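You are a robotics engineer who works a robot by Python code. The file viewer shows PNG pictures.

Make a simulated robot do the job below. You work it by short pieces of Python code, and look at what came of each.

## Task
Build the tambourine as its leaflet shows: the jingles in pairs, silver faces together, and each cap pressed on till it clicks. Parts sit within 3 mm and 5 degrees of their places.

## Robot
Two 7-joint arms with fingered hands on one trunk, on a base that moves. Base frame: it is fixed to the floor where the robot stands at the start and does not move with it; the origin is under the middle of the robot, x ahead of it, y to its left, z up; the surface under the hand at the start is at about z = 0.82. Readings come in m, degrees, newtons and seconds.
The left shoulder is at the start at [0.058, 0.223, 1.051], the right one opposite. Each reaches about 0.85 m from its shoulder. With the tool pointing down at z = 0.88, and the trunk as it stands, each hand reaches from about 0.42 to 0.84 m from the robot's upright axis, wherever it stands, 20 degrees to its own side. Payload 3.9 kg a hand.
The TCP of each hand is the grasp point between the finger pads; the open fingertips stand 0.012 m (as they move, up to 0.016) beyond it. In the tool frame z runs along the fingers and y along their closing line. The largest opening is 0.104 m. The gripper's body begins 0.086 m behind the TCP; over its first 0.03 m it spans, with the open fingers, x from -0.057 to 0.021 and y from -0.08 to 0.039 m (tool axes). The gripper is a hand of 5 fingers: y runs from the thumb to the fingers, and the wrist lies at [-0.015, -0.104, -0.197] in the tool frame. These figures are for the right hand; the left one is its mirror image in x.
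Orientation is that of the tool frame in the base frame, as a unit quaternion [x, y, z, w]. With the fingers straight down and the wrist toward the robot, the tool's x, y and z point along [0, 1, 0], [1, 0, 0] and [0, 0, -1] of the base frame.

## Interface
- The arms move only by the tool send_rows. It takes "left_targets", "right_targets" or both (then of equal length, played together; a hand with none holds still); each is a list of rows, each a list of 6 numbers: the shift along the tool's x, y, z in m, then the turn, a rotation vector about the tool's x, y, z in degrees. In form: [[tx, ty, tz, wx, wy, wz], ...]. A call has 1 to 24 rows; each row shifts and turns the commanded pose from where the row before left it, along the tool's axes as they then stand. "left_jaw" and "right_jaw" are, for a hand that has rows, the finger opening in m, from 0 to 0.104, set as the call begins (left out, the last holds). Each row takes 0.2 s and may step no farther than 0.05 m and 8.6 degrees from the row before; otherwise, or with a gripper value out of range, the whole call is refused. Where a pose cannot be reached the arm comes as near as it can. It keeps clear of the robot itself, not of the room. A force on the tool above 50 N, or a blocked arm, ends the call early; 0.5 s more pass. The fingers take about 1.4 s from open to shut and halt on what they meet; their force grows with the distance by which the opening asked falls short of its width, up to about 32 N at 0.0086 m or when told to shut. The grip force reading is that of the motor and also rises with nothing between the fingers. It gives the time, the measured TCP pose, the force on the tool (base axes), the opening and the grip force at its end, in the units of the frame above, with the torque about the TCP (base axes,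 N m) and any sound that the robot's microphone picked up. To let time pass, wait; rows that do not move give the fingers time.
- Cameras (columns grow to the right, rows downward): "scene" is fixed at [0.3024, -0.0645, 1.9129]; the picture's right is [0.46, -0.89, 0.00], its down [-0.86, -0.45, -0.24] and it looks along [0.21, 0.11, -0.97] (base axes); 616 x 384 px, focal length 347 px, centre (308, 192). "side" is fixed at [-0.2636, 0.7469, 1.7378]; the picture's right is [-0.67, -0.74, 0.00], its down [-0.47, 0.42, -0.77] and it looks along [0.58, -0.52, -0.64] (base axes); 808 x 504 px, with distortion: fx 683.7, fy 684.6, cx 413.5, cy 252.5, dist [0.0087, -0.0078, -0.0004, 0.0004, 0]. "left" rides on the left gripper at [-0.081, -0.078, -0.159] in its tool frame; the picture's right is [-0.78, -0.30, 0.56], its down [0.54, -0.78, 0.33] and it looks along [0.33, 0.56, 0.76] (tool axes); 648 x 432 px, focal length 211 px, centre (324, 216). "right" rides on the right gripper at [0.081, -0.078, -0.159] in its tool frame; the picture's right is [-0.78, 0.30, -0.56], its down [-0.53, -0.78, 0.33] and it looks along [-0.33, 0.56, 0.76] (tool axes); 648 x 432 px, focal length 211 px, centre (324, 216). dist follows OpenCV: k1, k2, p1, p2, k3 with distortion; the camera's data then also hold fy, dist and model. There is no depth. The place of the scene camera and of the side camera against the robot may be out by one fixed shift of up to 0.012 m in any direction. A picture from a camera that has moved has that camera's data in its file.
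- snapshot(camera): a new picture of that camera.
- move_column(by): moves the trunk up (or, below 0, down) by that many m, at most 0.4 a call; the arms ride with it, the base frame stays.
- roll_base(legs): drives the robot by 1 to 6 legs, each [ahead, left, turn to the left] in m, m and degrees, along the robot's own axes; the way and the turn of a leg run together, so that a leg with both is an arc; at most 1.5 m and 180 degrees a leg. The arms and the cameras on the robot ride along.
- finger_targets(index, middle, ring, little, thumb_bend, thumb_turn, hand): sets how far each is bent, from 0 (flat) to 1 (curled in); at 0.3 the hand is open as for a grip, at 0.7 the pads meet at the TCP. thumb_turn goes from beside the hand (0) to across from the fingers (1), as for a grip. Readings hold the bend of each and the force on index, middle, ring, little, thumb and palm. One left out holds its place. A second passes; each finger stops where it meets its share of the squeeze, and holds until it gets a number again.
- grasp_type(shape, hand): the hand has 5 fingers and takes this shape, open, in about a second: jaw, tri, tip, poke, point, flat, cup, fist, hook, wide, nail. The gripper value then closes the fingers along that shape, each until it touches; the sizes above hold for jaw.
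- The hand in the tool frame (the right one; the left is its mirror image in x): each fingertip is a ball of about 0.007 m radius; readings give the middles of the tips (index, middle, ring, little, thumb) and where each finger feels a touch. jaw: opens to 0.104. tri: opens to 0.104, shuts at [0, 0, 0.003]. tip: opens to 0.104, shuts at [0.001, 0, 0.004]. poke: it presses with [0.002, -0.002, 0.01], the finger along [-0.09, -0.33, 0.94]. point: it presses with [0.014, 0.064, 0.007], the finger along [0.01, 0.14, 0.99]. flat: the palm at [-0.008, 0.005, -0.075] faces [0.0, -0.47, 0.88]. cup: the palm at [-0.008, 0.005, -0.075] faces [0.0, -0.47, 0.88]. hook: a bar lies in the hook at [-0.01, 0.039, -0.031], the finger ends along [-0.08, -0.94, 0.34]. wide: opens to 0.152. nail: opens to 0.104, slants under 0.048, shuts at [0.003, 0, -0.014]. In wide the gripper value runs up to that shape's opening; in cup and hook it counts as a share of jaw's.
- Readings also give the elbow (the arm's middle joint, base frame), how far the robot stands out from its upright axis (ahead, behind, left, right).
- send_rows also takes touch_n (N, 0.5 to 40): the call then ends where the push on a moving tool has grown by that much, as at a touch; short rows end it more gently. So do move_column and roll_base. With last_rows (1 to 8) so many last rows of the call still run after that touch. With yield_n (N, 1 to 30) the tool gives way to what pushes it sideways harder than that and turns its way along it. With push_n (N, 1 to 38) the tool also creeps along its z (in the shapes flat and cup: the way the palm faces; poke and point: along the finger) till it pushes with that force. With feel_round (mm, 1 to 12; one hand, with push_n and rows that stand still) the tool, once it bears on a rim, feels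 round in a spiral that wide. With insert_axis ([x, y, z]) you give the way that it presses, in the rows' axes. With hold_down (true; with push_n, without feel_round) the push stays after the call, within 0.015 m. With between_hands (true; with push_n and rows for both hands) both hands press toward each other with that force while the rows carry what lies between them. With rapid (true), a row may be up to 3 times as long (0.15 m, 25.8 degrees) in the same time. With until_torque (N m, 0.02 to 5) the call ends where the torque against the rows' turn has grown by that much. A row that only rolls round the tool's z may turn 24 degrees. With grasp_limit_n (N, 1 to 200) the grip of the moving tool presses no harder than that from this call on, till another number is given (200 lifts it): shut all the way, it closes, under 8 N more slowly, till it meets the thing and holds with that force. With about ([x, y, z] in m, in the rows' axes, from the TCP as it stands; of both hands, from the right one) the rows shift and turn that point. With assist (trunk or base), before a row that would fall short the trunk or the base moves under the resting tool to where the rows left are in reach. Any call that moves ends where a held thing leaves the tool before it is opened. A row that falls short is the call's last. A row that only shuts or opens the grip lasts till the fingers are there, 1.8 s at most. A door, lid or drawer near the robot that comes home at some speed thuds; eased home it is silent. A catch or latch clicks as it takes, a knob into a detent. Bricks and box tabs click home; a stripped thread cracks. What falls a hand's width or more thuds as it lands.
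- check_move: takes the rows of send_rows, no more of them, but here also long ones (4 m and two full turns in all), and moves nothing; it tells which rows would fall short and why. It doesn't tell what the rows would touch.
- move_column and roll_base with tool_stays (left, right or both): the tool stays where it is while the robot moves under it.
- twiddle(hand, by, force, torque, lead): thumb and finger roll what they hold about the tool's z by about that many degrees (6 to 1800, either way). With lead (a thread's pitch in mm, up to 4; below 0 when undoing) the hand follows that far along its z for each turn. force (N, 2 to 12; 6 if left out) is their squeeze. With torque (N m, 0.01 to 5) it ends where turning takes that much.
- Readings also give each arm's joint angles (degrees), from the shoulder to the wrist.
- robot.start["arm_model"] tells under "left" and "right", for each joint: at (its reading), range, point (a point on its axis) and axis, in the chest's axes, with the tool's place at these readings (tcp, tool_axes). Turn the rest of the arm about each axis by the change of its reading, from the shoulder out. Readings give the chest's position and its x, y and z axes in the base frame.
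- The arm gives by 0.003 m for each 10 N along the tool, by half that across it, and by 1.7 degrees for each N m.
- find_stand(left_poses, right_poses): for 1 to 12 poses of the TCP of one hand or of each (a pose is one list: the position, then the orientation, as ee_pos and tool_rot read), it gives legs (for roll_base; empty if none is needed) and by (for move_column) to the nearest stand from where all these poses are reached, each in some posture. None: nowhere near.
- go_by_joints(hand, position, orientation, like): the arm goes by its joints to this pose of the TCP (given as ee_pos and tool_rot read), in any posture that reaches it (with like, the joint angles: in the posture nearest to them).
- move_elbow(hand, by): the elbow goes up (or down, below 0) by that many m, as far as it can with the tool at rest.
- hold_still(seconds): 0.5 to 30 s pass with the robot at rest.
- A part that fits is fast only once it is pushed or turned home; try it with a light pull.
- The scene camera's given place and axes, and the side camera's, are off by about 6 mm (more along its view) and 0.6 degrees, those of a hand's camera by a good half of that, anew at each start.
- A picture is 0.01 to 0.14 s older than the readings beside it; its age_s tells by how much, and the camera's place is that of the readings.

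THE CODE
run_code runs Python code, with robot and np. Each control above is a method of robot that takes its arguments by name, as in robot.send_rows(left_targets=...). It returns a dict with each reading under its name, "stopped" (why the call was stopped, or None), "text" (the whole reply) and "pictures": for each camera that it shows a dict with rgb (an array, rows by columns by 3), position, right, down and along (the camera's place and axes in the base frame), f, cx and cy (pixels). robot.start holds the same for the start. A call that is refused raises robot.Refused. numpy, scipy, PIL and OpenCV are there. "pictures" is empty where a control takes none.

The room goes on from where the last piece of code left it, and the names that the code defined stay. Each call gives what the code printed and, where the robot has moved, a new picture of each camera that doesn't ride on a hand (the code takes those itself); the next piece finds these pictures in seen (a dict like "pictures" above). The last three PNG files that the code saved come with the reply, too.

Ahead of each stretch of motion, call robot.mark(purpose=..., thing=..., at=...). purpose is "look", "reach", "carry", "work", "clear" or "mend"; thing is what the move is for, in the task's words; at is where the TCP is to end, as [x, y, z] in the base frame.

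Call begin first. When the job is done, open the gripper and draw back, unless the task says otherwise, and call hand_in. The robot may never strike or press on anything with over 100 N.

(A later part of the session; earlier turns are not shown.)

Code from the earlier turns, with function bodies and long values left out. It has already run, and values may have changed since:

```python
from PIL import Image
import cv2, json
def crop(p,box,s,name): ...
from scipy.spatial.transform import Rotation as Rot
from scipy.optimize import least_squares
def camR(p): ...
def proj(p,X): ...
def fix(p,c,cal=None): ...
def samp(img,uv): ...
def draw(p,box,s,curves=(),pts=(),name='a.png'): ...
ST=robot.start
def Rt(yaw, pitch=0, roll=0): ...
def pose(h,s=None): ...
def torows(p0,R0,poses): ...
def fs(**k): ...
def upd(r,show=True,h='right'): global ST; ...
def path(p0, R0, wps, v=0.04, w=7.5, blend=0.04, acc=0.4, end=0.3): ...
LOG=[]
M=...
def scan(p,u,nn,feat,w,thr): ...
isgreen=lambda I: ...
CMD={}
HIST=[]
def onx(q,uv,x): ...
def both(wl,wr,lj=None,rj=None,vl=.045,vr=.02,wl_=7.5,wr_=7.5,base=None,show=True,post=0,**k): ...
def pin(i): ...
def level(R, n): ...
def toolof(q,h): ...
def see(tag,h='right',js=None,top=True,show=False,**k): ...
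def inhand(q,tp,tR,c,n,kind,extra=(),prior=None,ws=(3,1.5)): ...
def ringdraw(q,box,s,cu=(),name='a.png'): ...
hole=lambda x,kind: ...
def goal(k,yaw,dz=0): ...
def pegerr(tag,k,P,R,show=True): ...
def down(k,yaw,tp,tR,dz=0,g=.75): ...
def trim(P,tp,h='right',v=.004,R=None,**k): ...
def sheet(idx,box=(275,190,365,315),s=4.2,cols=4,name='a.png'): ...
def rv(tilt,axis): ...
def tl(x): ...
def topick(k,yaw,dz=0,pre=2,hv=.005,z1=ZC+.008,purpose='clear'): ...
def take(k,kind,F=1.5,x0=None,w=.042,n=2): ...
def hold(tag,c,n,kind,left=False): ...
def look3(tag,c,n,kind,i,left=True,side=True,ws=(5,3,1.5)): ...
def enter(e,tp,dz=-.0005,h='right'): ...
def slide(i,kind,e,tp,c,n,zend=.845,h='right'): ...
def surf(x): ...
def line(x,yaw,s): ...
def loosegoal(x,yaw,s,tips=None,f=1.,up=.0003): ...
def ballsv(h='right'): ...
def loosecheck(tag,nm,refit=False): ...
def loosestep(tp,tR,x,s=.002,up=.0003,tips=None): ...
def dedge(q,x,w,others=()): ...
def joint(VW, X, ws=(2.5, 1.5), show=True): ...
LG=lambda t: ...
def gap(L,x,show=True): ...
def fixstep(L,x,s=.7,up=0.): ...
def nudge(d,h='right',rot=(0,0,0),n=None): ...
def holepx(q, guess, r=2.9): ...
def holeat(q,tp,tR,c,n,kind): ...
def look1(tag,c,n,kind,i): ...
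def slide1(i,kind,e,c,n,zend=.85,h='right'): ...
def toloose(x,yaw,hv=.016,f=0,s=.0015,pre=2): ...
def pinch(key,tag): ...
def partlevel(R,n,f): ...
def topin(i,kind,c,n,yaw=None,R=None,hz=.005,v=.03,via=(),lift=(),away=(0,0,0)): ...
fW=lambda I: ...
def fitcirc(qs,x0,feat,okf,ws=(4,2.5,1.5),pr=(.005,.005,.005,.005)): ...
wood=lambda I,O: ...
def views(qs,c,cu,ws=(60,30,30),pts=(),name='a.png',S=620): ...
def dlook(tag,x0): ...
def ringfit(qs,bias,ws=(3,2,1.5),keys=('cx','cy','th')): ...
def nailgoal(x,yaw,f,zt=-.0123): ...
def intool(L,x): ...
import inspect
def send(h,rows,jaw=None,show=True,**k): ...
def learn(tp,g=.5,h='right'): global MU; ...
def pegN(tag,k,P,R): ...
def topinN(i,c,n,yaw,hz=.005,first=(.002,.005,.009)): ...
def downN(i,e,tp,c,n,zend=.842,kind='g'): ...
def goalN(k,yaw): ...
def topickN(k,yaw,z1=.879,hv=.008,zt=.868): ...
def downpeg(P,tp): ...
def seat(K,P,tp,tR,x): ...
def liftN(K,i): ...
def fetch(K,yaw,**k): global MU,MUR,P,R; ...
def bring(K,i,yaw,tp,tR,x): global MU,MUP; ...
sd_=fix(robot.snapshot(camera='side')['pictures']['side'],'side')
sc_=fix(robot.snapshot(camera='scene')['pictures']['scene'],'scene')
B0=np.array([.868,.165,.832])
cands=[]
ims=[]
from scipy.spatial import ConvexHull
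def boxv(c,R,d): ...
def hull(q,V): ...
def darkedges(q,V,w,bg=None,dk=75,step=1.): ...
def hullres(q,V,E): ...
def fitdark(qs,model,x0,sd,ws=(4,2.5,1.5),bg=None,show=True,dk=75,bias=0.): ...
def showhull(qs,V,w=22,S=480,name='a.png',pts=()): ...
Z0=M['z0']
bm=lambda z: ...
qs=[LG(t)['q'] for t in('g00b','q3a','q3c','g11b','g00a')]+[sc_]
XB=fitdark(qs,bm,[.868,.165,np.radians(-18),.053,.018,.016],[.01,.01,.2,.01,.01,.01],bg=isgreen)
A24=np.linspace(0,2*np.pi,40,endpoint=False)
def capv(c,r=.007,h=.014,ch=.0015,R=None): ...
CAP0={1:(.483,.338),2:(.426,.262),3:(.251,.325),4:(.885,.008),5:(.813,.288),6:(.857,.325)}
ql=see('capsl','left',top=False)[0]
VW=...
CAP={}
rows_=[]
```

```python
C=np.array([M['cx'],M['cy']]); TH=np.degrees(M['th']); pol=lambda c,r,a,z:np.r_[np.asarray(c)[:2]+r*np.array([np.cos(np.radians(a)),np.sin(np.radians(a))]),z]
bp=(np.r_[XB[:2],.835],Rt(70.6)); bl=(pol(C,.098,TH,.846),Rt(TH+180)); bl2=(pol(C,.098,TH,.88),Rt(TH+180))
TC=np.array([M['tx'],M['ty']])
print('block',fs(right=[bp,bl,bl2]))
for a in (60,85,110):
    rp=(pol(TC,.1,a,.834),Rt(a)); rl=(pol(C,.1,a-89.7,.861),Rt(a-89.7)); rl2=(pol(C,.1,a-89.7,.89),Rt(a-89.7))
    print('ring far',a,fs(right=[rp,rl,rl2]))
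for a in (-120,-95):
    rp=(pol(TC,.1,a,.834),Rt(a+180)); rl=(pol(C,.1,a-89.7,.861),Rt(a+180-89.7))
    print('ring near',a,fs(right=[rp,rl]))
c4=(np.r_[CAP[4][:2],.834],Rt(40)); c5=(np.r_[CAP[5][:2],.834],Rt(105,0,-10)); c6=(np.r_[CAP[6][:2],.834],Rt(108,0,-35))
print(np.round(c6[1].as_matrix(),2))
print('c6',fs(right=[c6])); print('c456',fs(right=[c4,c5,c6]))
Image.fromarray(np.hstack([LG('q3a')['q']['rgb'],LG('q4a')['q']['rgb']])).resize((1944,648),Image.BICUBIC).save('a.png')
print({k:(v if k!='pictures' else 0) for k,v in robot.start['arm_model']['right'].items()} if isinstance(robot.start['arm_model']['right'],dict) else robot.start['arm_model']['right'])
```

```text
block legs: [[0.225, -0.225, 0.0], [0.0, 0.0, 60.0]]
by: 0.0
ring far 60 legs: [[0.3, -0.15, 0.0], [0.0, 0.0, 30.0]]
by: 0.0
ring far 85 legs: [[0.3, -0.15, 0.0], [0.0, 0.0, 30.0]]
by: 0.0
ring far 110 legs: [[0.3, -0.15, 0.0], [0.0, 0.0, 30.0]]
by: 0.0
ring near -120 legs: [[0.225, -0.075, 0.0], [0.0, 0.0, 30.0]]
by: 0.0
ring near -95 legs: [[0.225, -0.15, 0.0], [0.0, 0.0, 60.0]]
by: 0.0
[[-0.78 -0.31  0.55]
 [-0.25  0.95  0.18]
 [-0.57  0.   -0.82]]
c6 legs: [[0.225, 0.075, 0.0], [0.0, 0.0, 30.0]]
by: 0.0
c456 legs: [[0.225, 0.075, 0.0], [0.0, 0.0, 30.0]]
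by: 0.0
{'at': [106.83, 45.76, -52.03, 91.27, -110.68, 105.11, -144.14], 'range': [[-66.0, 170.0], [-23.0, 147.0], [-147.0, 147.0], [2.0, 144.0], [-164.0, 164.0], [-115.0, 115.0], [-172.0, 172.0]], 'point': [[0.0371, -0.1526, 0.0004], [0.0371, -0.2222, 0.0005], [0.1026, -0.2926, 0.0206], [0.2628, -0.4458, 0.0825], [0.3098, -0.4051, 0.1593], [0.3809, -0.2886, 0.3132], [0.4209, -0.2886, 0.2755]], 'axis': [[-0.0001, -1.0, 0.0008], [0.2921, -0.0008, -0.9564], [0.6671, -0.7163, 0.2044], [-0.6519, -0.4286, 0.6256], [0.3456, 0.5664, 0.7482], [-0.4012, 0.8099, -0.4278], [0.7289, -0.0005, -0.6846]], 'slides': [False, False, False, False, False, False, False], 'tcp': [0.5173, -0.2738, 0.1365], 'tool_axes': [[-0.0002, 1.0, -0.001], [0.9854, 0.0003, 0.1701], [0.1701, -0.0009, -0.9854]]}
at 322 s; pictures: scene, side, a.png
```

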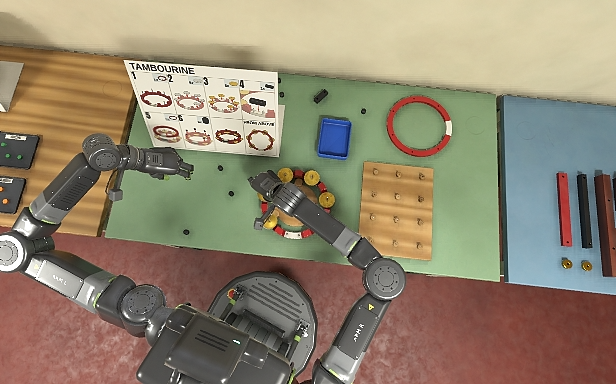

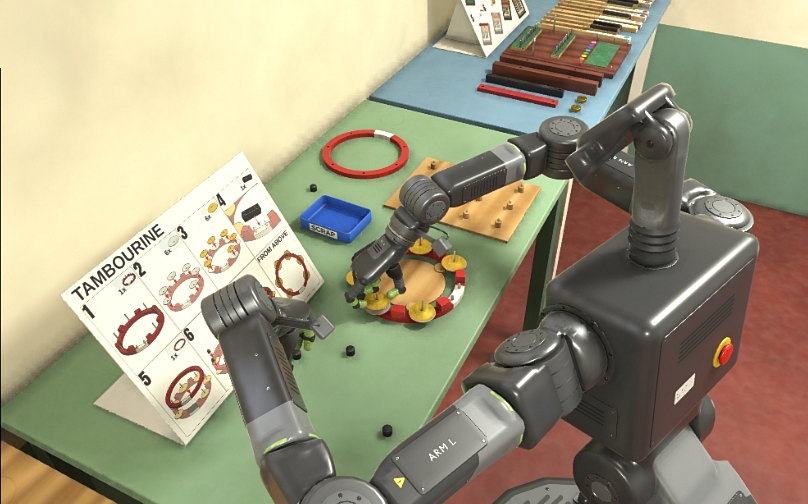

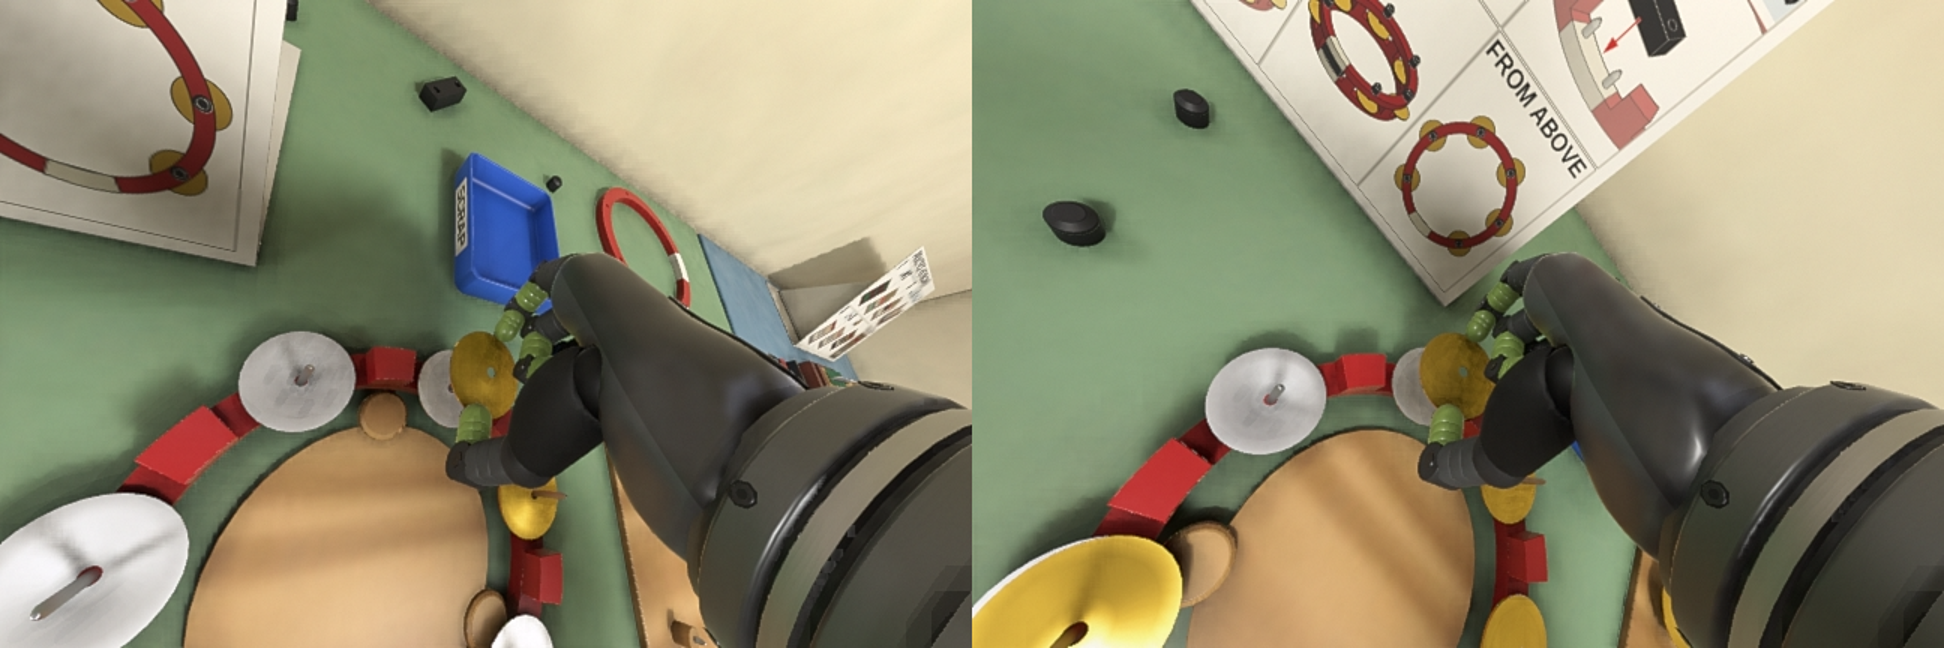

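```python
AM=robot.start['arm_model']
def fk(h,q,full=False):
    a=AM[h]; T=np.eye(4); pts=[]
    for i in range(7):
        pts.append(T[:3,:3]@np.array(a['point'][i])+T[:3,3])
        w=np.array(a['axis'][i]); w=w/np.linalg.norm(w); th=np.radians(q[i]-a['at'][i]); K=np.array([[0,-w[2],w[1]],[w[2],0,-w[0]],[-w[1],w[0],0]])
        Rm=np.eye(3)+np.sin(th)*K+(1-np.cos(th))*K@K; p=np.array(a['point'][i]); E=np.eye(4); E[:3,:3]=Rm; E[:3,3]=p-Rm@p; T=T@E
    p=T[:3,:3]@np.array(a['tcp'])+T[:3,3]; Rm=T[:3,:3]@np.array(a['tool_axes']).T
    return (p,Rm,np.array(pts)) if full else (p,Rm)
cp=np.array(ST['chest position']); cR=np.array(ST['chest axes']).T
for h in('right','left'):
    p,Rm,pts=fk(h,ST[h+'_joint angles'],True); print(h,cp+cR@p,ST[h+'_ee_pos'],np.degrees((Rot.from_matrix(cR@Rm).inv()*pose(h)[1]).magnitude()),cp+cR@pts[3],ST[h+'_elbow'],cp+cR@pts[5])
print(ST['chest position'],ST['chest axes'],ST['robot x, y, heading'],ST['trunk travel left (down, up)'],ST['stands out'])
print(robot.start['chest position'],robot.start['chest axes'])
print(AM['left']['range'])
print([np.round(hh['q']).tolist() for hh in HIST[::12] if hh['h']=='right'])
crop(sd_,(480,60,808,504),3,'a.png'); crop(sc_,(100,230,420,384),5,'b.png')
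```

```text
right [0.4685 0.1585 0.8436] [0.4718, 0.1574, 0.8399] 0.3369580249577651 [ 0.3823 -0.241   1.0606] [0.383, -0.2452, 1.0547] [0.4544 0.0528 1.0402]
left [0.3773 0.392  0.9457] [0.3811, 0.3902, 0.9434] 0.2549330518167655 [0.0421 0.5543 1.0764] [0.0455, 0.5509, 1.0761] [0.3296 0.4857 1.1432]
[0.0183, 0.0031, 1.0603] [[0.9864, -0.0004, -0.1645], [0.0, 1.0, -0.0023], [0.1645, 0.0023, 0.9864]] [-0.0033, -0.0019, 0.0] [-0.177, 0.215] [0.537, 0.423, 0.615, 0.3]
[0.0198, -0.0008, 1.0571] [[0.9856, 0.0001, -0.1692], [0.0, 1.0, 0.0009], [0.1692, -0.0008, 0.9856]]
[[-66.0, 170.0], [-23.0, 147.0], [-147.0, 147.0], [2.0, 144.0], [-164.0, 164.0], [-115.0, 115.0], [-172.0, 172.0]]
[[63.0, 57.0, -39.0, 95.0, 94.0, -79.0, -36.0], [70.0, 41.0, -47.0, 88.0, 85.0, -78.0, -30.0], [69.0, 34.0, -54.0, 114.0, 71.0, -77.0, 2.0], [77.0, 42.0, -41.0, 61.0, 91.0, -88.0, -55.0], [65.0, 57.0, -48.0, 101.0, 85.0, -60.0, -56.0], [88.0, 11.0, -76.0, 87.0, 43.0, -80.0, 42.0], [104.0, 2.0, -100.0, 102.0, 58.0, -99.0, 120.0], [103.0, 72.0, -103.0, 120.0, 66.0, -44.0, 58.0], [104.0, 31.0, -100.0, 90.0, 56.0, -75.0, 84.0], [99.0, 27.0, -94.0, 48.0, 71.0, -55.0, 36.0], [95.0, 25.0, -82.0, 43.0, 98.0, -57.0, -27.0], [93.0, 38.0, -81.0, 59.0, 109.0, -63.0, -45.0]]
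at 322 s; pictures: a.png, b.png
```

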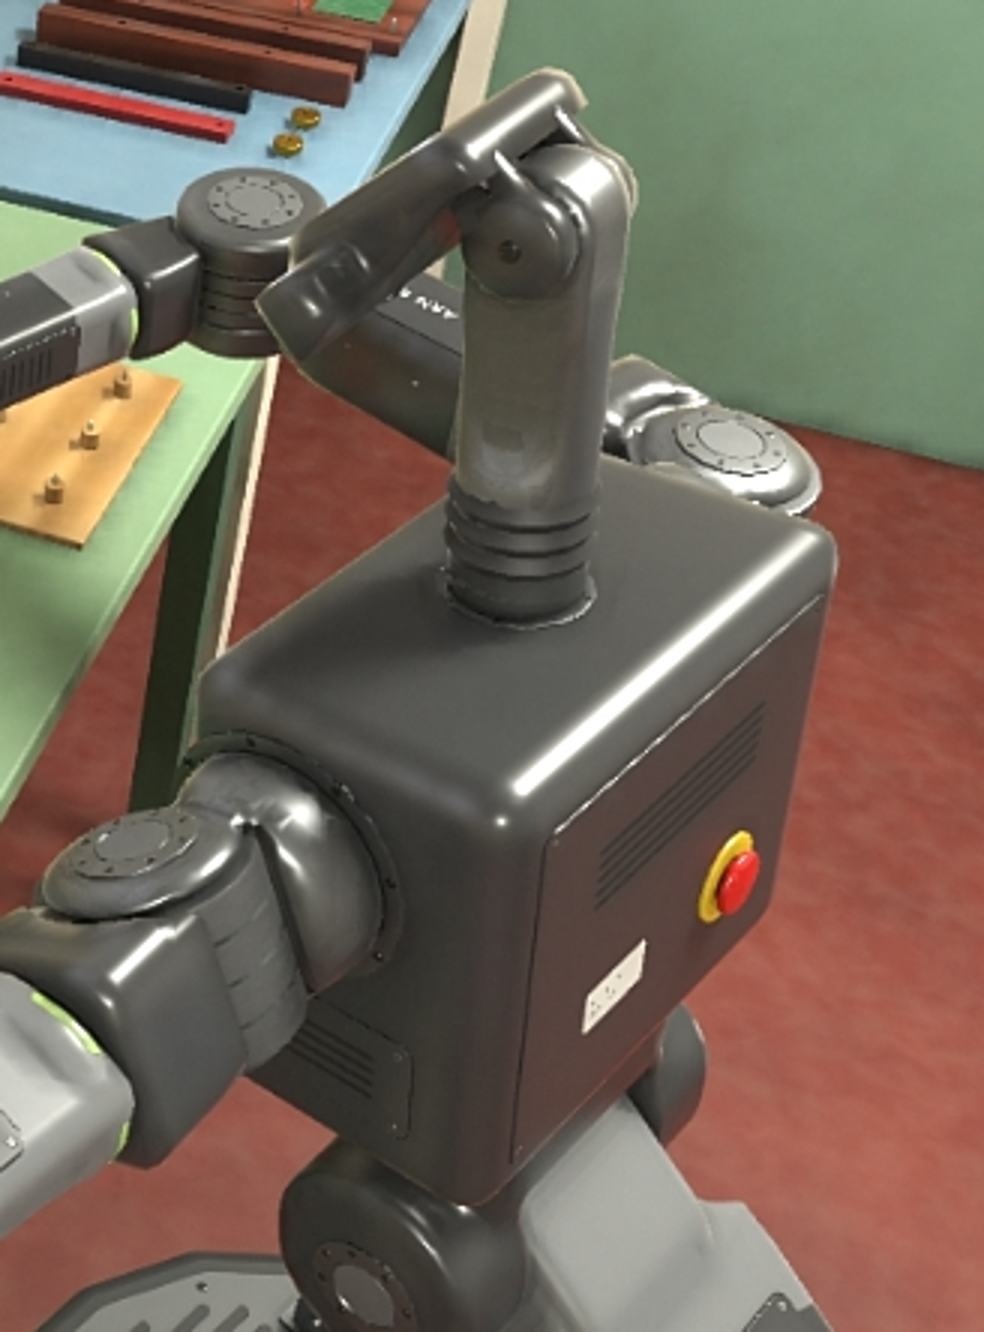

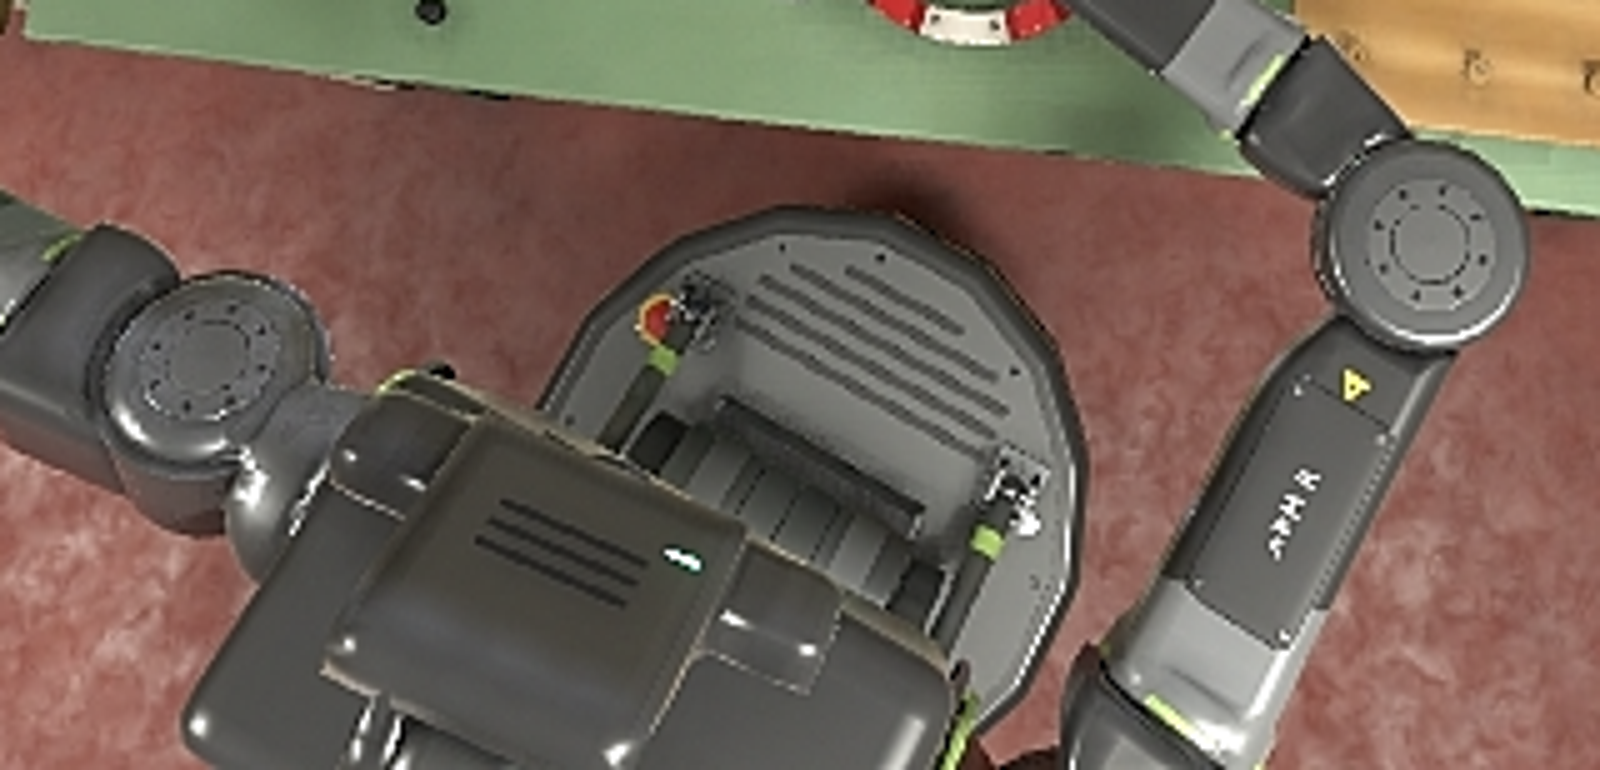

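```python
LIM={h:np.array(AM[h]['range']) for h in('left','right')}
CH0=np.array([.0216,.003,1.060]); CR0=Rot.from_euler('y',9.45,degrees=True)
def tochest(st,P,R):
    Rz=Rot.from_euler('z',st[2],degrees=True); Rc=Rz*CR0; c=np.r_[st[0],st[1],0]+Rz.apply(CH0); return Rc.inv().apply(P-c),(Rc.inv()*R),c,Rc
def ik(h,st,P,R,q0,ez=1.06):
    p,Rr,c,Rc=tochest(st,P,R); Rt_=Rr.as_matrix(); lo,hi=LIM[h].T; mid=(lo+hi)/2; hw=(hi-lo)/2; zr=Rc.as_matrix()[2]
    def f(q):
        a,B,pts=fk(h,q,True); E=Rt_.T@B; w=np.array([E[2,1]-E[1,2],E[0,2]-E[2,0],E[1,0]-E[0,1]])/2
        return np.r_[(a-p)*300,w*60,(3-np.trace(E))*10,((q-mid)/hw)**4*.5,(c[2]+zr@pts[3]-ez)*3]
    s=least_squares(f,np.clip(q0,lo+1,hi-1),bounds=(lo,hi),x_scale=30,max_nfev=40); q=s.x; a,B,pts=fk(h,q,True)
    return q,np.linalg.norm(s.fun[:3])/300,min((q-lo).min(),(hi-q).min()),pts
def evalstand(st,seq,h='right',show=False):
    q=np.array(ST[h+'_joint angles'],float); worst=99; o=[]
    for nm,(P,R) in seq:
        q,err,mg,pts=ik(h,st,P,R,q); m=mg if err<.002 else -err*1000
        wx=pts[5][0] if abs(pts[5][1])<.2 else 1
        o.append((nm,round(m),round(wx,2))); worst=min(worst,m)
        if show: _,_,c,Rc=tochest(st,P,R); print(nm,np.round(q),'err',round(err*1000,1),'margin',round(mg),'wrist(chest)',np.round(pts[5],2),'elbow',np.round(c+Rc.apply(pts[3]),2))
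    return worst,o
ringfar=lambda a:[('rp',(pol(TC,.1,a,.834),Rt(a))),('rl',(pol(C,.1,a-89.7,.861),Rt(a-89.7)))]
ringnear=lambda a:[('rp',(pol(TC,.1,a,.834),Rt(a+180))),('rl',(pol(C,.1,a-89.7,.861),Rt(a+180-89.7)))]
capsq=[('c4',(np.r_[CAP[4][:2],.834],Rt(70))),('p2',(np.r_[pin(2)[:2],.873],Rt(70))),('c5',c5),('p3',(np.r_[pin(3)[:2],.873],Rt(90,0,-10))),('c6',c6),('p4',(np.r_[pin(4)[:2],.873],Rt(100,0,-35)))]
seq=[('bp',bp),('bl',bl)]+ringfar(111)+capsq
import time; t0=time.time()
for st in [(.22,-.23,60),(.22,-.18,60),(.2,-.2,50),(.25,-.2,45),(.25,-.25,50),(.2,-.15,50),(.18,-.2,70)]:
    print(st,evalstand(st,seq))
print(time.time()-t0)
evalstand((.22,-.2,55),seq,show=True); evalstand((.22,-.2,55),ringnear(-95)+ringnear(-80)+ringfar(60),show=True)
```

```text
(0.22, -0.23, 60) (np.float64(6.095606546075942), [('bp', 57, 1), ('bl', 6, np.float64(0.19)), ('rp', 46, 1), ('rl', 12, 1), ('c4', 36, 1), ('p2', 10, 1), ('c5', 42, 1), ('p3', 27, 1), ('c6', 41, 1), ('p4', 37, 1)])
(0.22, -0.18, 60) (np.float64(-40.469720785409066), [('bp', 58, 1), ('bl', 0, np.float64(0.15)), ('rp', 26, 1), ('rl', 10, np.float64(0.3)), ('c4', 47, 1), ('p2', -40, 1), ('c5', 54, 1), ('p3', -3, 1), ('c6', 52, 1), ('p4', 4, np.float64(0.27))])
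(0.2, -0.2, 50) (np.float64(9.20636798989176), [('bp', 57, 1), ('bl', 9, np.float64(0.18)), ('rp', 36, 1), ('rl', 18, 1), ('c4', 37, 1), ('p2', 11, 1), ('c5', 42, 1), ('p3', 26, 1), ('c6', 33, 1), ('p4', 36, 1)])
(0.25, -0.2, 45) (np.float64(9.110655182632712), [('bp', 55, 1), ('bl', 9, np.float64(0.14)), ('rp', 40, 1), ('rl', 13, 1), ('c4', 37, 1), ('p2', 17, 1), ('c5', 33, np.float64(0.6)), ('p3', 29, 1), ('c6', 38, np.float64(0.63)), ('p4', 35, np.float64(0.48))])
(0.25, -0.25, 50) (np.float64(9.620678158661406), [('bp', 56, 1), ('bl', 10, np.float64(0.18)), ('rp', 34, 1), ('rl', 10, 1), ('c4', 36, 1), ('p2', 17, 1), ('c5', 37, 1), ('p3', 29, 1), ('c6', 28, np.float64(0.65)), ('p4', 25, np.float64(0.57))])
(0.2, -0.15, 50) (np.float64(2.842170943040401e-14), [('bp', 57, 1), ('bl', 0, np.float64(0.14)), ('rp', 34, 1), ('rl', 13, 1), ('c4', 38, 1), ('p2', 10, 1), ('c5', 39, 1), ('p3', 21, 1), ('c6', 41, 1), ('p4', 35, 1)])
(0.18, -0.2, 70) (np.float64(-36.03437296116422), [('bp', 62, 1), ('bl', -10, np.float64(0.19)), ('rp', 8, 1), ('rl', 8, 1), ('c4', 49, 1), ('p2', -36, 1), ('c5', 51, 1), ('p3', 0, 1), ('c6', 59, 1), ('p4', 2, 1)])
6.366410970687866
bp [ 97.  51. -90.  73.  84. -51.   8.] err 0.0 margin 57 wrist(chest) [ 0.54 -0.37  0.06] elbow [ 0.76 -0.23  1.05]
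bl [ 117.   -1. -101.  136.   86. -106.  167.] err 0.0 margin 5 wrist(chest) [0.17 0.02 0.01] elbow [ 0.59 -0.01  1.15]
rp [ 117.   87. -112.   90.  102.  -74.  126.] err 0.0 margin 35 wrist(chest) [ 0.38 -0.55  0.04] elbow [ 0.72 -0.43  1.06]
rl [ 111.   33. -102.  125.   65. -101.  124.] err 0.0 margin 14 wrist(chest) [ 0.33 -0.09  0.05] elbow [ 0.73 -0.14  1.11]
c4 [ 92.  76. -85.  92.  87. -51.   1.] err 0.0 margin 52 wrist(chest) [ 0.43 -0.47  0.04] elbow [ 0.75 -0.38  1.04]
p2 [ 125.   62. -110.  144.   73.  -69.   70.] err 25.8 margin 0 wrist(chest) [ 0.26 -0.21  0.07] elbow [ 0.75 -0.31  1.12]
c5 [ 96.  27. -87.  45. 101. -53. -40.] err 0.0 margin 43 wrist(chest) [ 0.63 -0.28  0.07] elbow [ 0.71 -0.11  1.04]
p3 [100.  60. -87. 138.  60. -72.  44.] err 0.0 margin 6 wrist(chest) [ 0.29 -0.21  0.06] elbow [ 0.76 -0.29  1.06]
c6 [ 96.  25. -95.  49.  82. -35. -36.] err 0.0 margin 47 wrist(chest) [ 0.63 -0.25  0.05] elbow [ 0.71 -0.1   1.04]
p4 [102.  35. -96. 132.  40. -87.  44.] err 0.0 margin 12 wrist(chest) [ 0.3  -0.09  0.03] elbow [ 0.73 -0.15  1.07]
rp [ 99. 107. -94.  83. 123. -66. -63.] err 0.0 margin 40 wrist(chest) [ 0.23 -0.68  0.01] elbow [ 0.65 -0.52  1.05]
rl [100.  28. -89. 116. 113. -64. -36.] err 0.0 margin 28 wrist(chest) [ 0.36 -0.06  0.06] elbow [ 0.72 -0.11  1.06]
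rp [ 94.  97. -91.  66. 130. -78. -82.] err 0.0 margin 34 wrist(chest) [ 0.26 -0.72  0.01] elbow [ 0.69 -0.48  1.06]
rl [ 98.  27. -96. 104. 142. -72. -65.] err 0.1 margin 22 wrist(chest) [ 0.43 -0.07  0.02] elbow [ 0.71 -0.11  1.05]
rp [  85.   85. -104.  112.    8.  -62. -106.] err 0.0 margin 32 wrist(chest) [ 0.35 -0.43 -0.1 ] elbow [ 0.73 -0.43  1.04]
rl [  47.   72. -103.  132. -105.  -60.   29.] err 0.1 margin 12 wrist(chest) [ 0.21 -0.28 -0.23] elbow [ 0.72 -0.4   0.96]
at 322 s; pictures: none, as the robot has not moved
```

```python
def ik(h,st,P,R,q0,ez=1.06):
    p,Rr,c,Rc=tochest(st,P,R); lo,hi=LIM[h].T; mid=(lo+hi)/2; hw=(hi-lo)/2; zr=Rc.as_matrix()[2]
    a0,B0_=fk(h,q0); R0_=Rot.from_matrix(B0_); dv=(R0_.inv()*Rr).as_rotvec(); n=int(np.linalg.norm(dv)/.9)+1; q=np.array(q0,float)
    for j in range(1,n+1):
        Rt_=(R0_*Rot.from_rotvec(dv*j/n)).as_matrix(); pj=a0+(p-a0)*j/n
        def f(q):
            a,B,pts=fk(h,q,True); E=Rt_.T@B; w=np.array([E[2,1]-E[1,2],E[0,2]-E[2,0],E[1,0]-E[0,1]])/2
            return np.r_[(a-pj)*300,w*60,(3-np.trace(E))*10,((q-mid)/hw)**4*.5,(c[2]+zr@pts[3]-ez)*3]
        s=least_squares(f,np.clip(q,lo+1,hi-1),bounds=(lo,hi),x_scale=30,max_nfev=30); q=s.x
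    a,B,pts=fk(h,q,True)
    return q,np.linalg.norm(s.fun[:7])/300,min((q-lo).min(),(hi-q).min()),pts
bl3=(pol(C,.098,TH,.846),Rt(TH+360))
capsq=[('c4',(np.r_[CAP[4][:2],.834],Rt(90))),('p2',(np.r_[pin(2)[:2],.873],Rt(150))),('c5',c5),('p3',(np.r_[pin(3)[:2],.873],Rt(120,0,-10))),('c6',c6),('p4',(np.r_[pin(4)[:2],.873],Rt(108,0,-35)))]
seq=[('bp',bp),('bl',bl3)]+ringfar(122)+capsq
for st in [(.22,-.23,60),(.2,-.2,50),(.25,-.25,50),(.2,-.25,60),(.18,-.2,55),(.2,-.2,40),(.15,-.15,45),(.15,-.2,60)]:
    w,o=evalstand(st,seq); print(st,round(w),[(a,b) for a,b,_ in o])
evalstand((.2,-.22,52),seq,show=True);
```

```text
(0.22, -0.23, 60) 12 [('bp', 57), ('bl', 28), ('rp', 39), ('rl', 17), ('c4', 59), ('p2', 15), ('c5', 41), ('p3', 14), ('c6', 44), ('p4', 12)]
(0.2, -0.2, 50) 15 [('bp', 57), ('bl', 30), ('rp', 35), ('rl', 20), ('c4', 55), ('p2', 21), ('c5', 16), ('p3', 20), ('c6', 25), ('p4', 15)]
(0.25, -0.25, 50) -4 [('bp', 56), ('bl', 37), ('rp', 42), ('rl', 19), ('c4', 59), ('p2', 22), ('c5', -4), ('p3', 22), ('c6', -2), ('p4', 24)]
(0.2, -0.25, 60) 14 [('bp', 57), ('bl', 33), ('rp', 37), ('rl', 19), ('c4', 57), ('p2', 21), ('c5', 14), ('p3', 20), ('c6', 23), ('p4', 17)]
(0.18, -0.2, 55) 13 [('bp', 58), ('bl', 27), ('rp', 33), ('rl', 20), ('c4', 54), ('p2', 20), ('c5', 24), ('p3', 19), ('c6', 31), ('p4', 13)]
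(0.2, -0.2, 40) -25 [('bp', 41), ('bl', 37), ('rp', 33), ('rl', 23), ('c4', 54), ('p2', 29), ('c5', -25), ('p3', 28), ('c6', -23), ('p4', 24)]
(0.15, -0.15, 45) -10 [('bp', 45), ('bl', 28), ('rp', 25), ('rl', 22), ('c4', 50), ('p2', 26), ('c5', -10), ('p3', 24), ('c6', -4), ('p4', 14)]
(0.15, -0.2, 60) 11 [('bp', 56), ('bl', 25), ('rp', 29), ('rl', 19), ('c4', 51), ('p2', 21), ('c5', 20), ('p3', 20), ('c6', 29), ('p4', 11)]
bp [ 97.  40. -90.  58.  89. -51.  -0.] err 0.0 margin 56 wrist(chest) [ 0.59 -0.34  0.07] elbow [ 0.72 -0.22  1.04]
bl [ 98.  26. -91. 111. 123. -75. -71.] err 0.0 margin 33 wrist(chest) [ 0.39 -0.05  0.05] elbow [ 0.7  -0.15  1.05]
rp [ 89.  71. -80.  68. 123. -79. -77.] err 0.0 margin 36 wrist(chest) [ 0.46 -0.56  0.05] elbow [ 0.72 -0.4   1.04]
rl [106.  31. -97. 118.  58. -95. 106.] err 0.0 margin 20 wrist(chest) [ 0.36 -0.07  0.06] elbow [ 0.71 -0.17  1.09]
c4 [ 93.  63. -85.  72. 108. -57. -36.] err 0.0 margin 56 wrist(chest) [ 0.5  -0.48  0.05] elbow [ 0.73 -0.35  1.04]
p2 [ 96.  63. -83. 122. 116. -66. -44.] err 0.0 margin 22 wrist(chest) [ 0.37 -0.26  0.07] elbow [ 0.73 -0.35  1.05]
c5 [ 97.   6. -82.   8. 108. -59. -62.] err 3.3 margin 6 wrist(chest) [ 0.66 -0.24  0.08] elbow [ 0.62 -0.06  1.04]
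p3 [ 98.  59. -86. 123.  85. -55.  -6.] err 0.0 margin 21 wrist(chest) [ 0.37 -0.23  0.07] elbow [ 0.74 -0.33  1.05]
c6 [ 93.   6. -75.  15.  88. -39. -66.] err 0.1 margin 13 wrist(chest) [ 0.66 -0.21  0.05] elbow [ 0.62 -0.06  1.02]
p4 [100.  36. -93. 126.  41. -74.  30.] err 0.0 margin 18 wrist(chest) [ 0.33 -0.1   0.04] elbow [ 0.72 -0.2   1.06]
at 322 s; pictures: none, as the robot has not moved
```

```python
def pegs(d=.018,r=.0984,z=.85):
    t=M['th']; e=np.array([np.cos(t),np.sin(t)]); s=np.array([-e[1],e[0]]); c=np.array([M['cx'],M['cy']])+r*e
    return np.array([np.r_[c+d*s,z],np.r_[c-d*s,z]])
PG=pegs(); print(PG)
ims=[]
for q_ in (LG('q1a')['q'],LG('q1c')['q'],LG('q5c')['q'],sd_):
    cu=[np.array([p,[p[0],p[1],.836]]) for p in PG]; u=proj(q_,np.vstack(cu)); m=u.mean(0).astype(int); w=int(np.ptp(u,axis=0).max()*.7); print(np.round(u,1).tolist())
    ims.append(cv2.resize(draw(q_,(m[0]-w,m[1]-w,m[0]+w,m[1]+w),350/w,cu,name=None),(700,700)))
Image.fromarray(np.vstack([np.hstack(ims[:2]),np.hstack(ims[2:])])).save('a.png')
RB=Rot.from_euler('z',XB[2]); HB=np.array([np.r_[XB[:2],Z0+.0155]+RB.apply([s*.018,0,0]) for s in(-1,1)])
showhull([LG('q3a')['q'],LG('g00b')['q'],sc_],bm(XB),w=12,S=600,name='b.png',pts=[HB])
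```

```text
[[0.4056 0.003  0.85  ]
 [0.3918 0.0363 0.85  ]]
[[255.0, 202.3], [250.2, 208.2], [242.2, 165.2], [238.2, 172.9]]
[[258.6, 192.7], [253.2, 199.6], [244.7, 153.0], [240.3, 162.0]]
[[148.0, 595.1], [150.4, 561.9], [143.8, 480.2], [146.5, 461.9]]
[[459.8, 282.6], [459.4, 287.9], [452.6, 294.1], [452.3, 299.5]]
at 322 s; pictures: a.png, b.png
```

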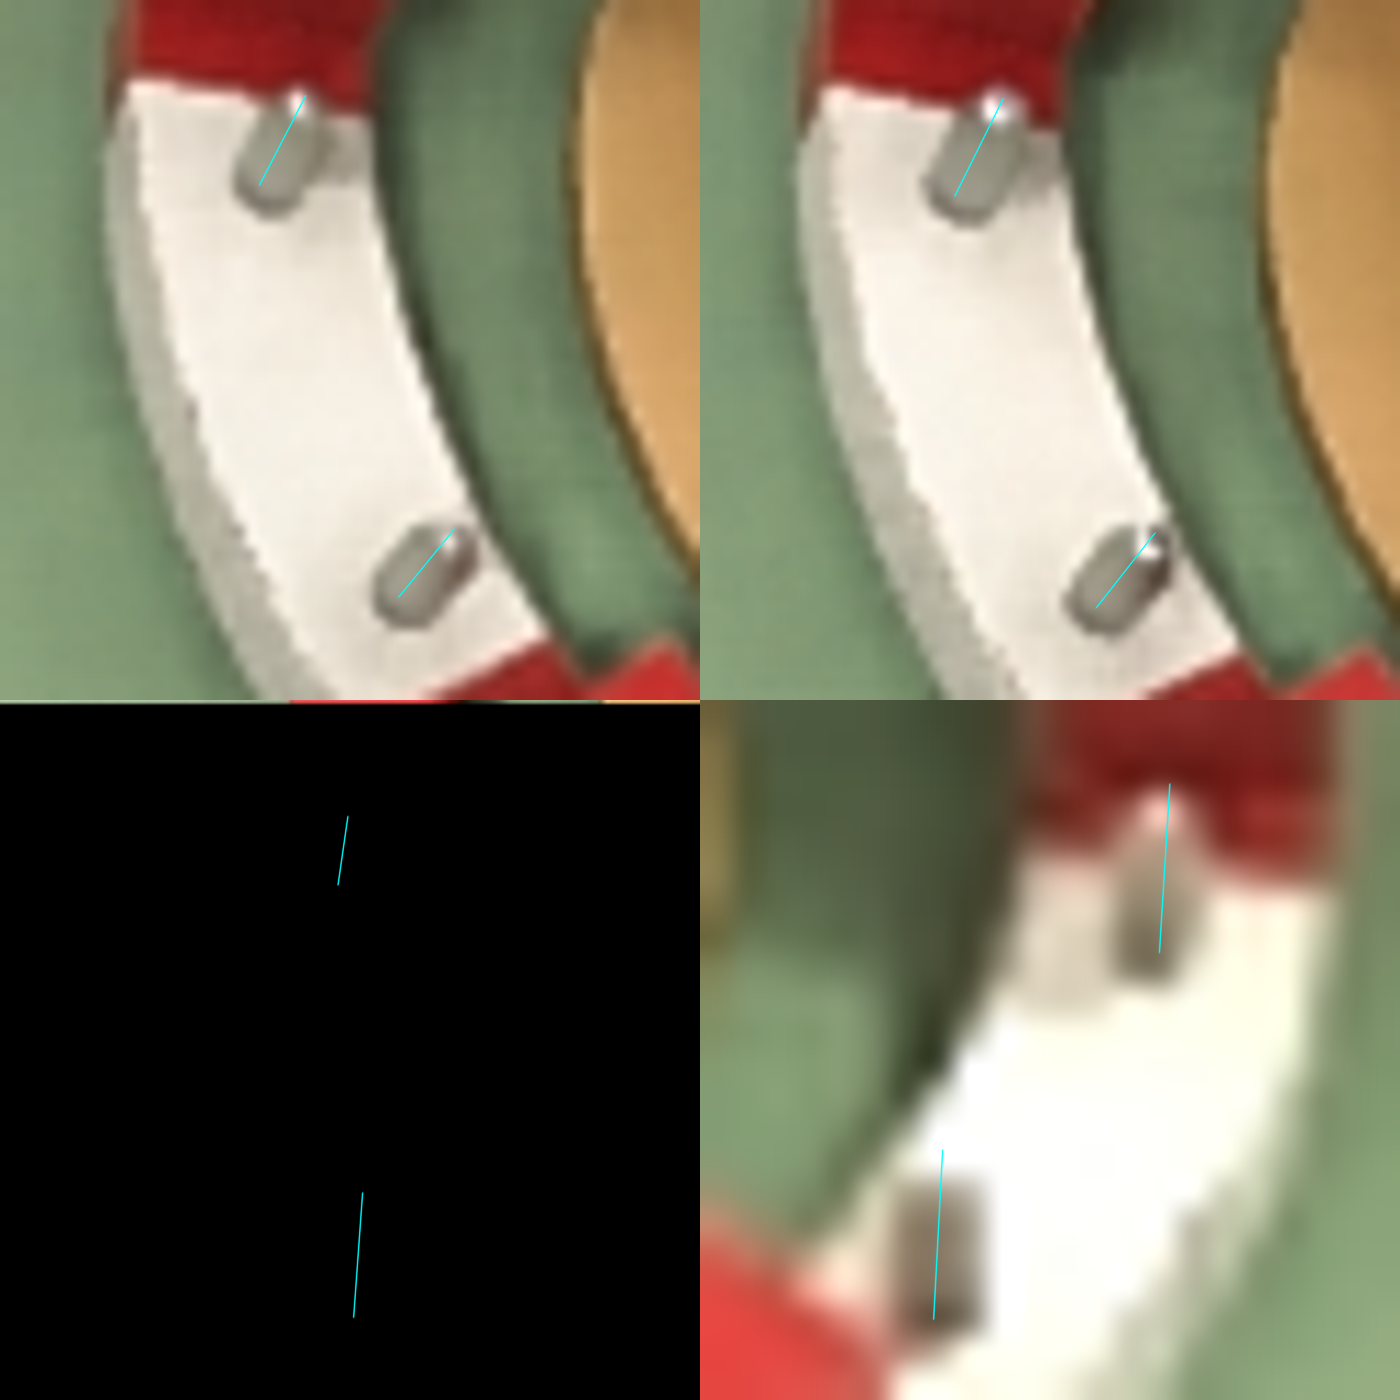

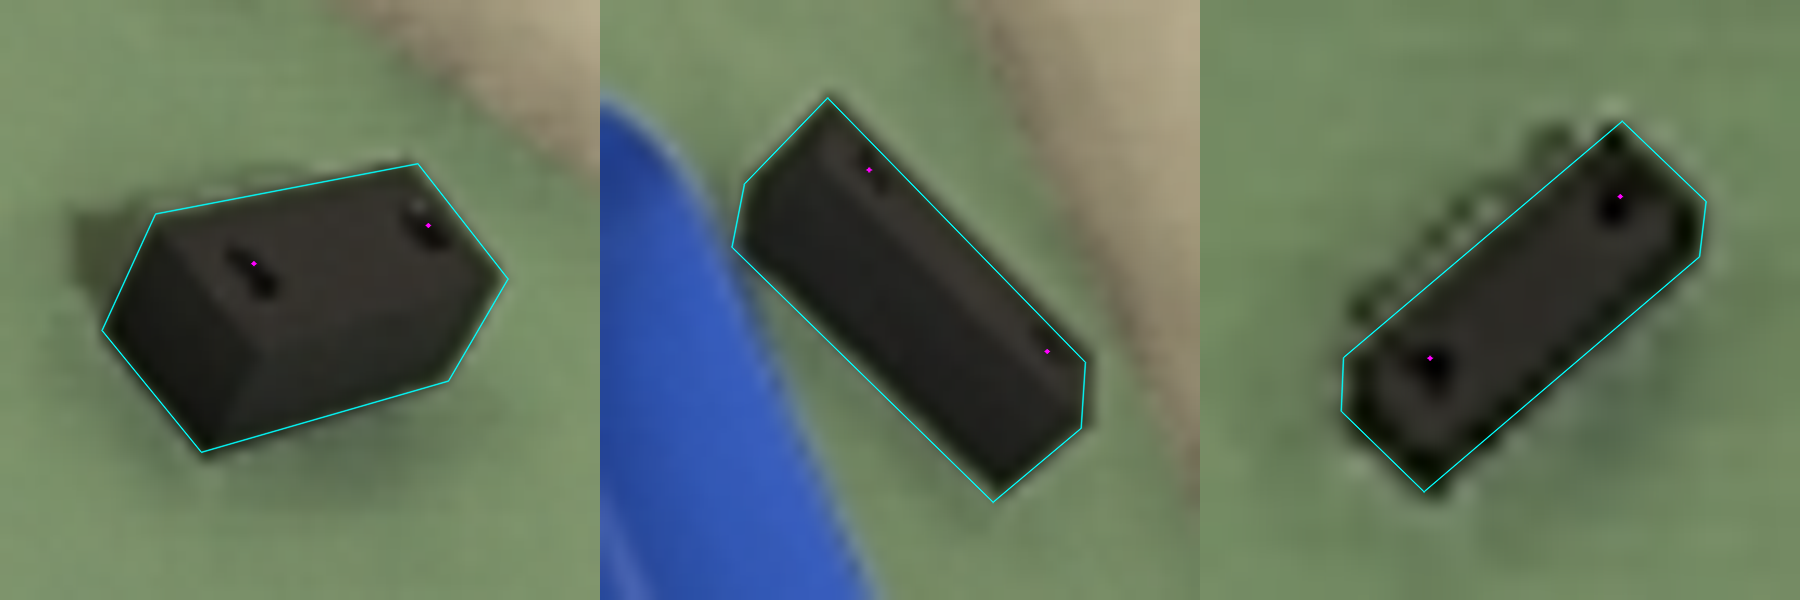

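```python
p0,R0=CMD['right']
robot.mark(purpose='clear',thing='gold-up jingle on its pin',at=[float(p0[0]),float(p0[1]),.885])
send('right',[[0.]*6],.049,show=False)
W=np.array([.625,.055,.915]); RW=Rt(70.6)
robot.mark(purpose='reach',thing='grip block',at=[float(XB[0]),float(XB[1]),.836])
ps=path(p0,R0,[([p0[0],p0[1],.893],R0),(W,RW)],.04,7,.015,.4,.3); print(len(ps))
r=send('right',torows(p0,R0,ps))
r=upd(robot.grasp_type(shape='tri',hand='right'))
q,tp,tR=see('gw'); Image.fromarray(q['rgb']).resize((1296,864),Image.BICUBIC).save('b.png')
sd_=fix(robot.snapshot(camera='side')['pictures']['side'],'side'); crop(sd_,(340,225,480,330),10,'a.png')
```

```text
8
t 325.6 stop None pos [0.6275 0.0542 0.9178] F [0.7, 0.7, -0.9] w 0.0493 g 0.1 ff [0.0, 0.0, 0.0, 0.1, 0.0, 0.0] q [102.7, 8.8, -83.2, 55.1, 104.3, -64.0, -26.7]
   read-cmd [ 2.5 -0.8  2.8]
t 326.5 stop None pos [0.6274 0.0544 0.9177] F [0.0, 1.5, 0.3] w 0.0992 g 0.0 ff [0.0, 0.1, 0.1, 0.1, 0.1, 0.0] q [102.8, 8.8, -83.3, 55.2, 104.2, -63.9, -26.5]
at 326 s; pictures: scene, side, b.png, a.png
```

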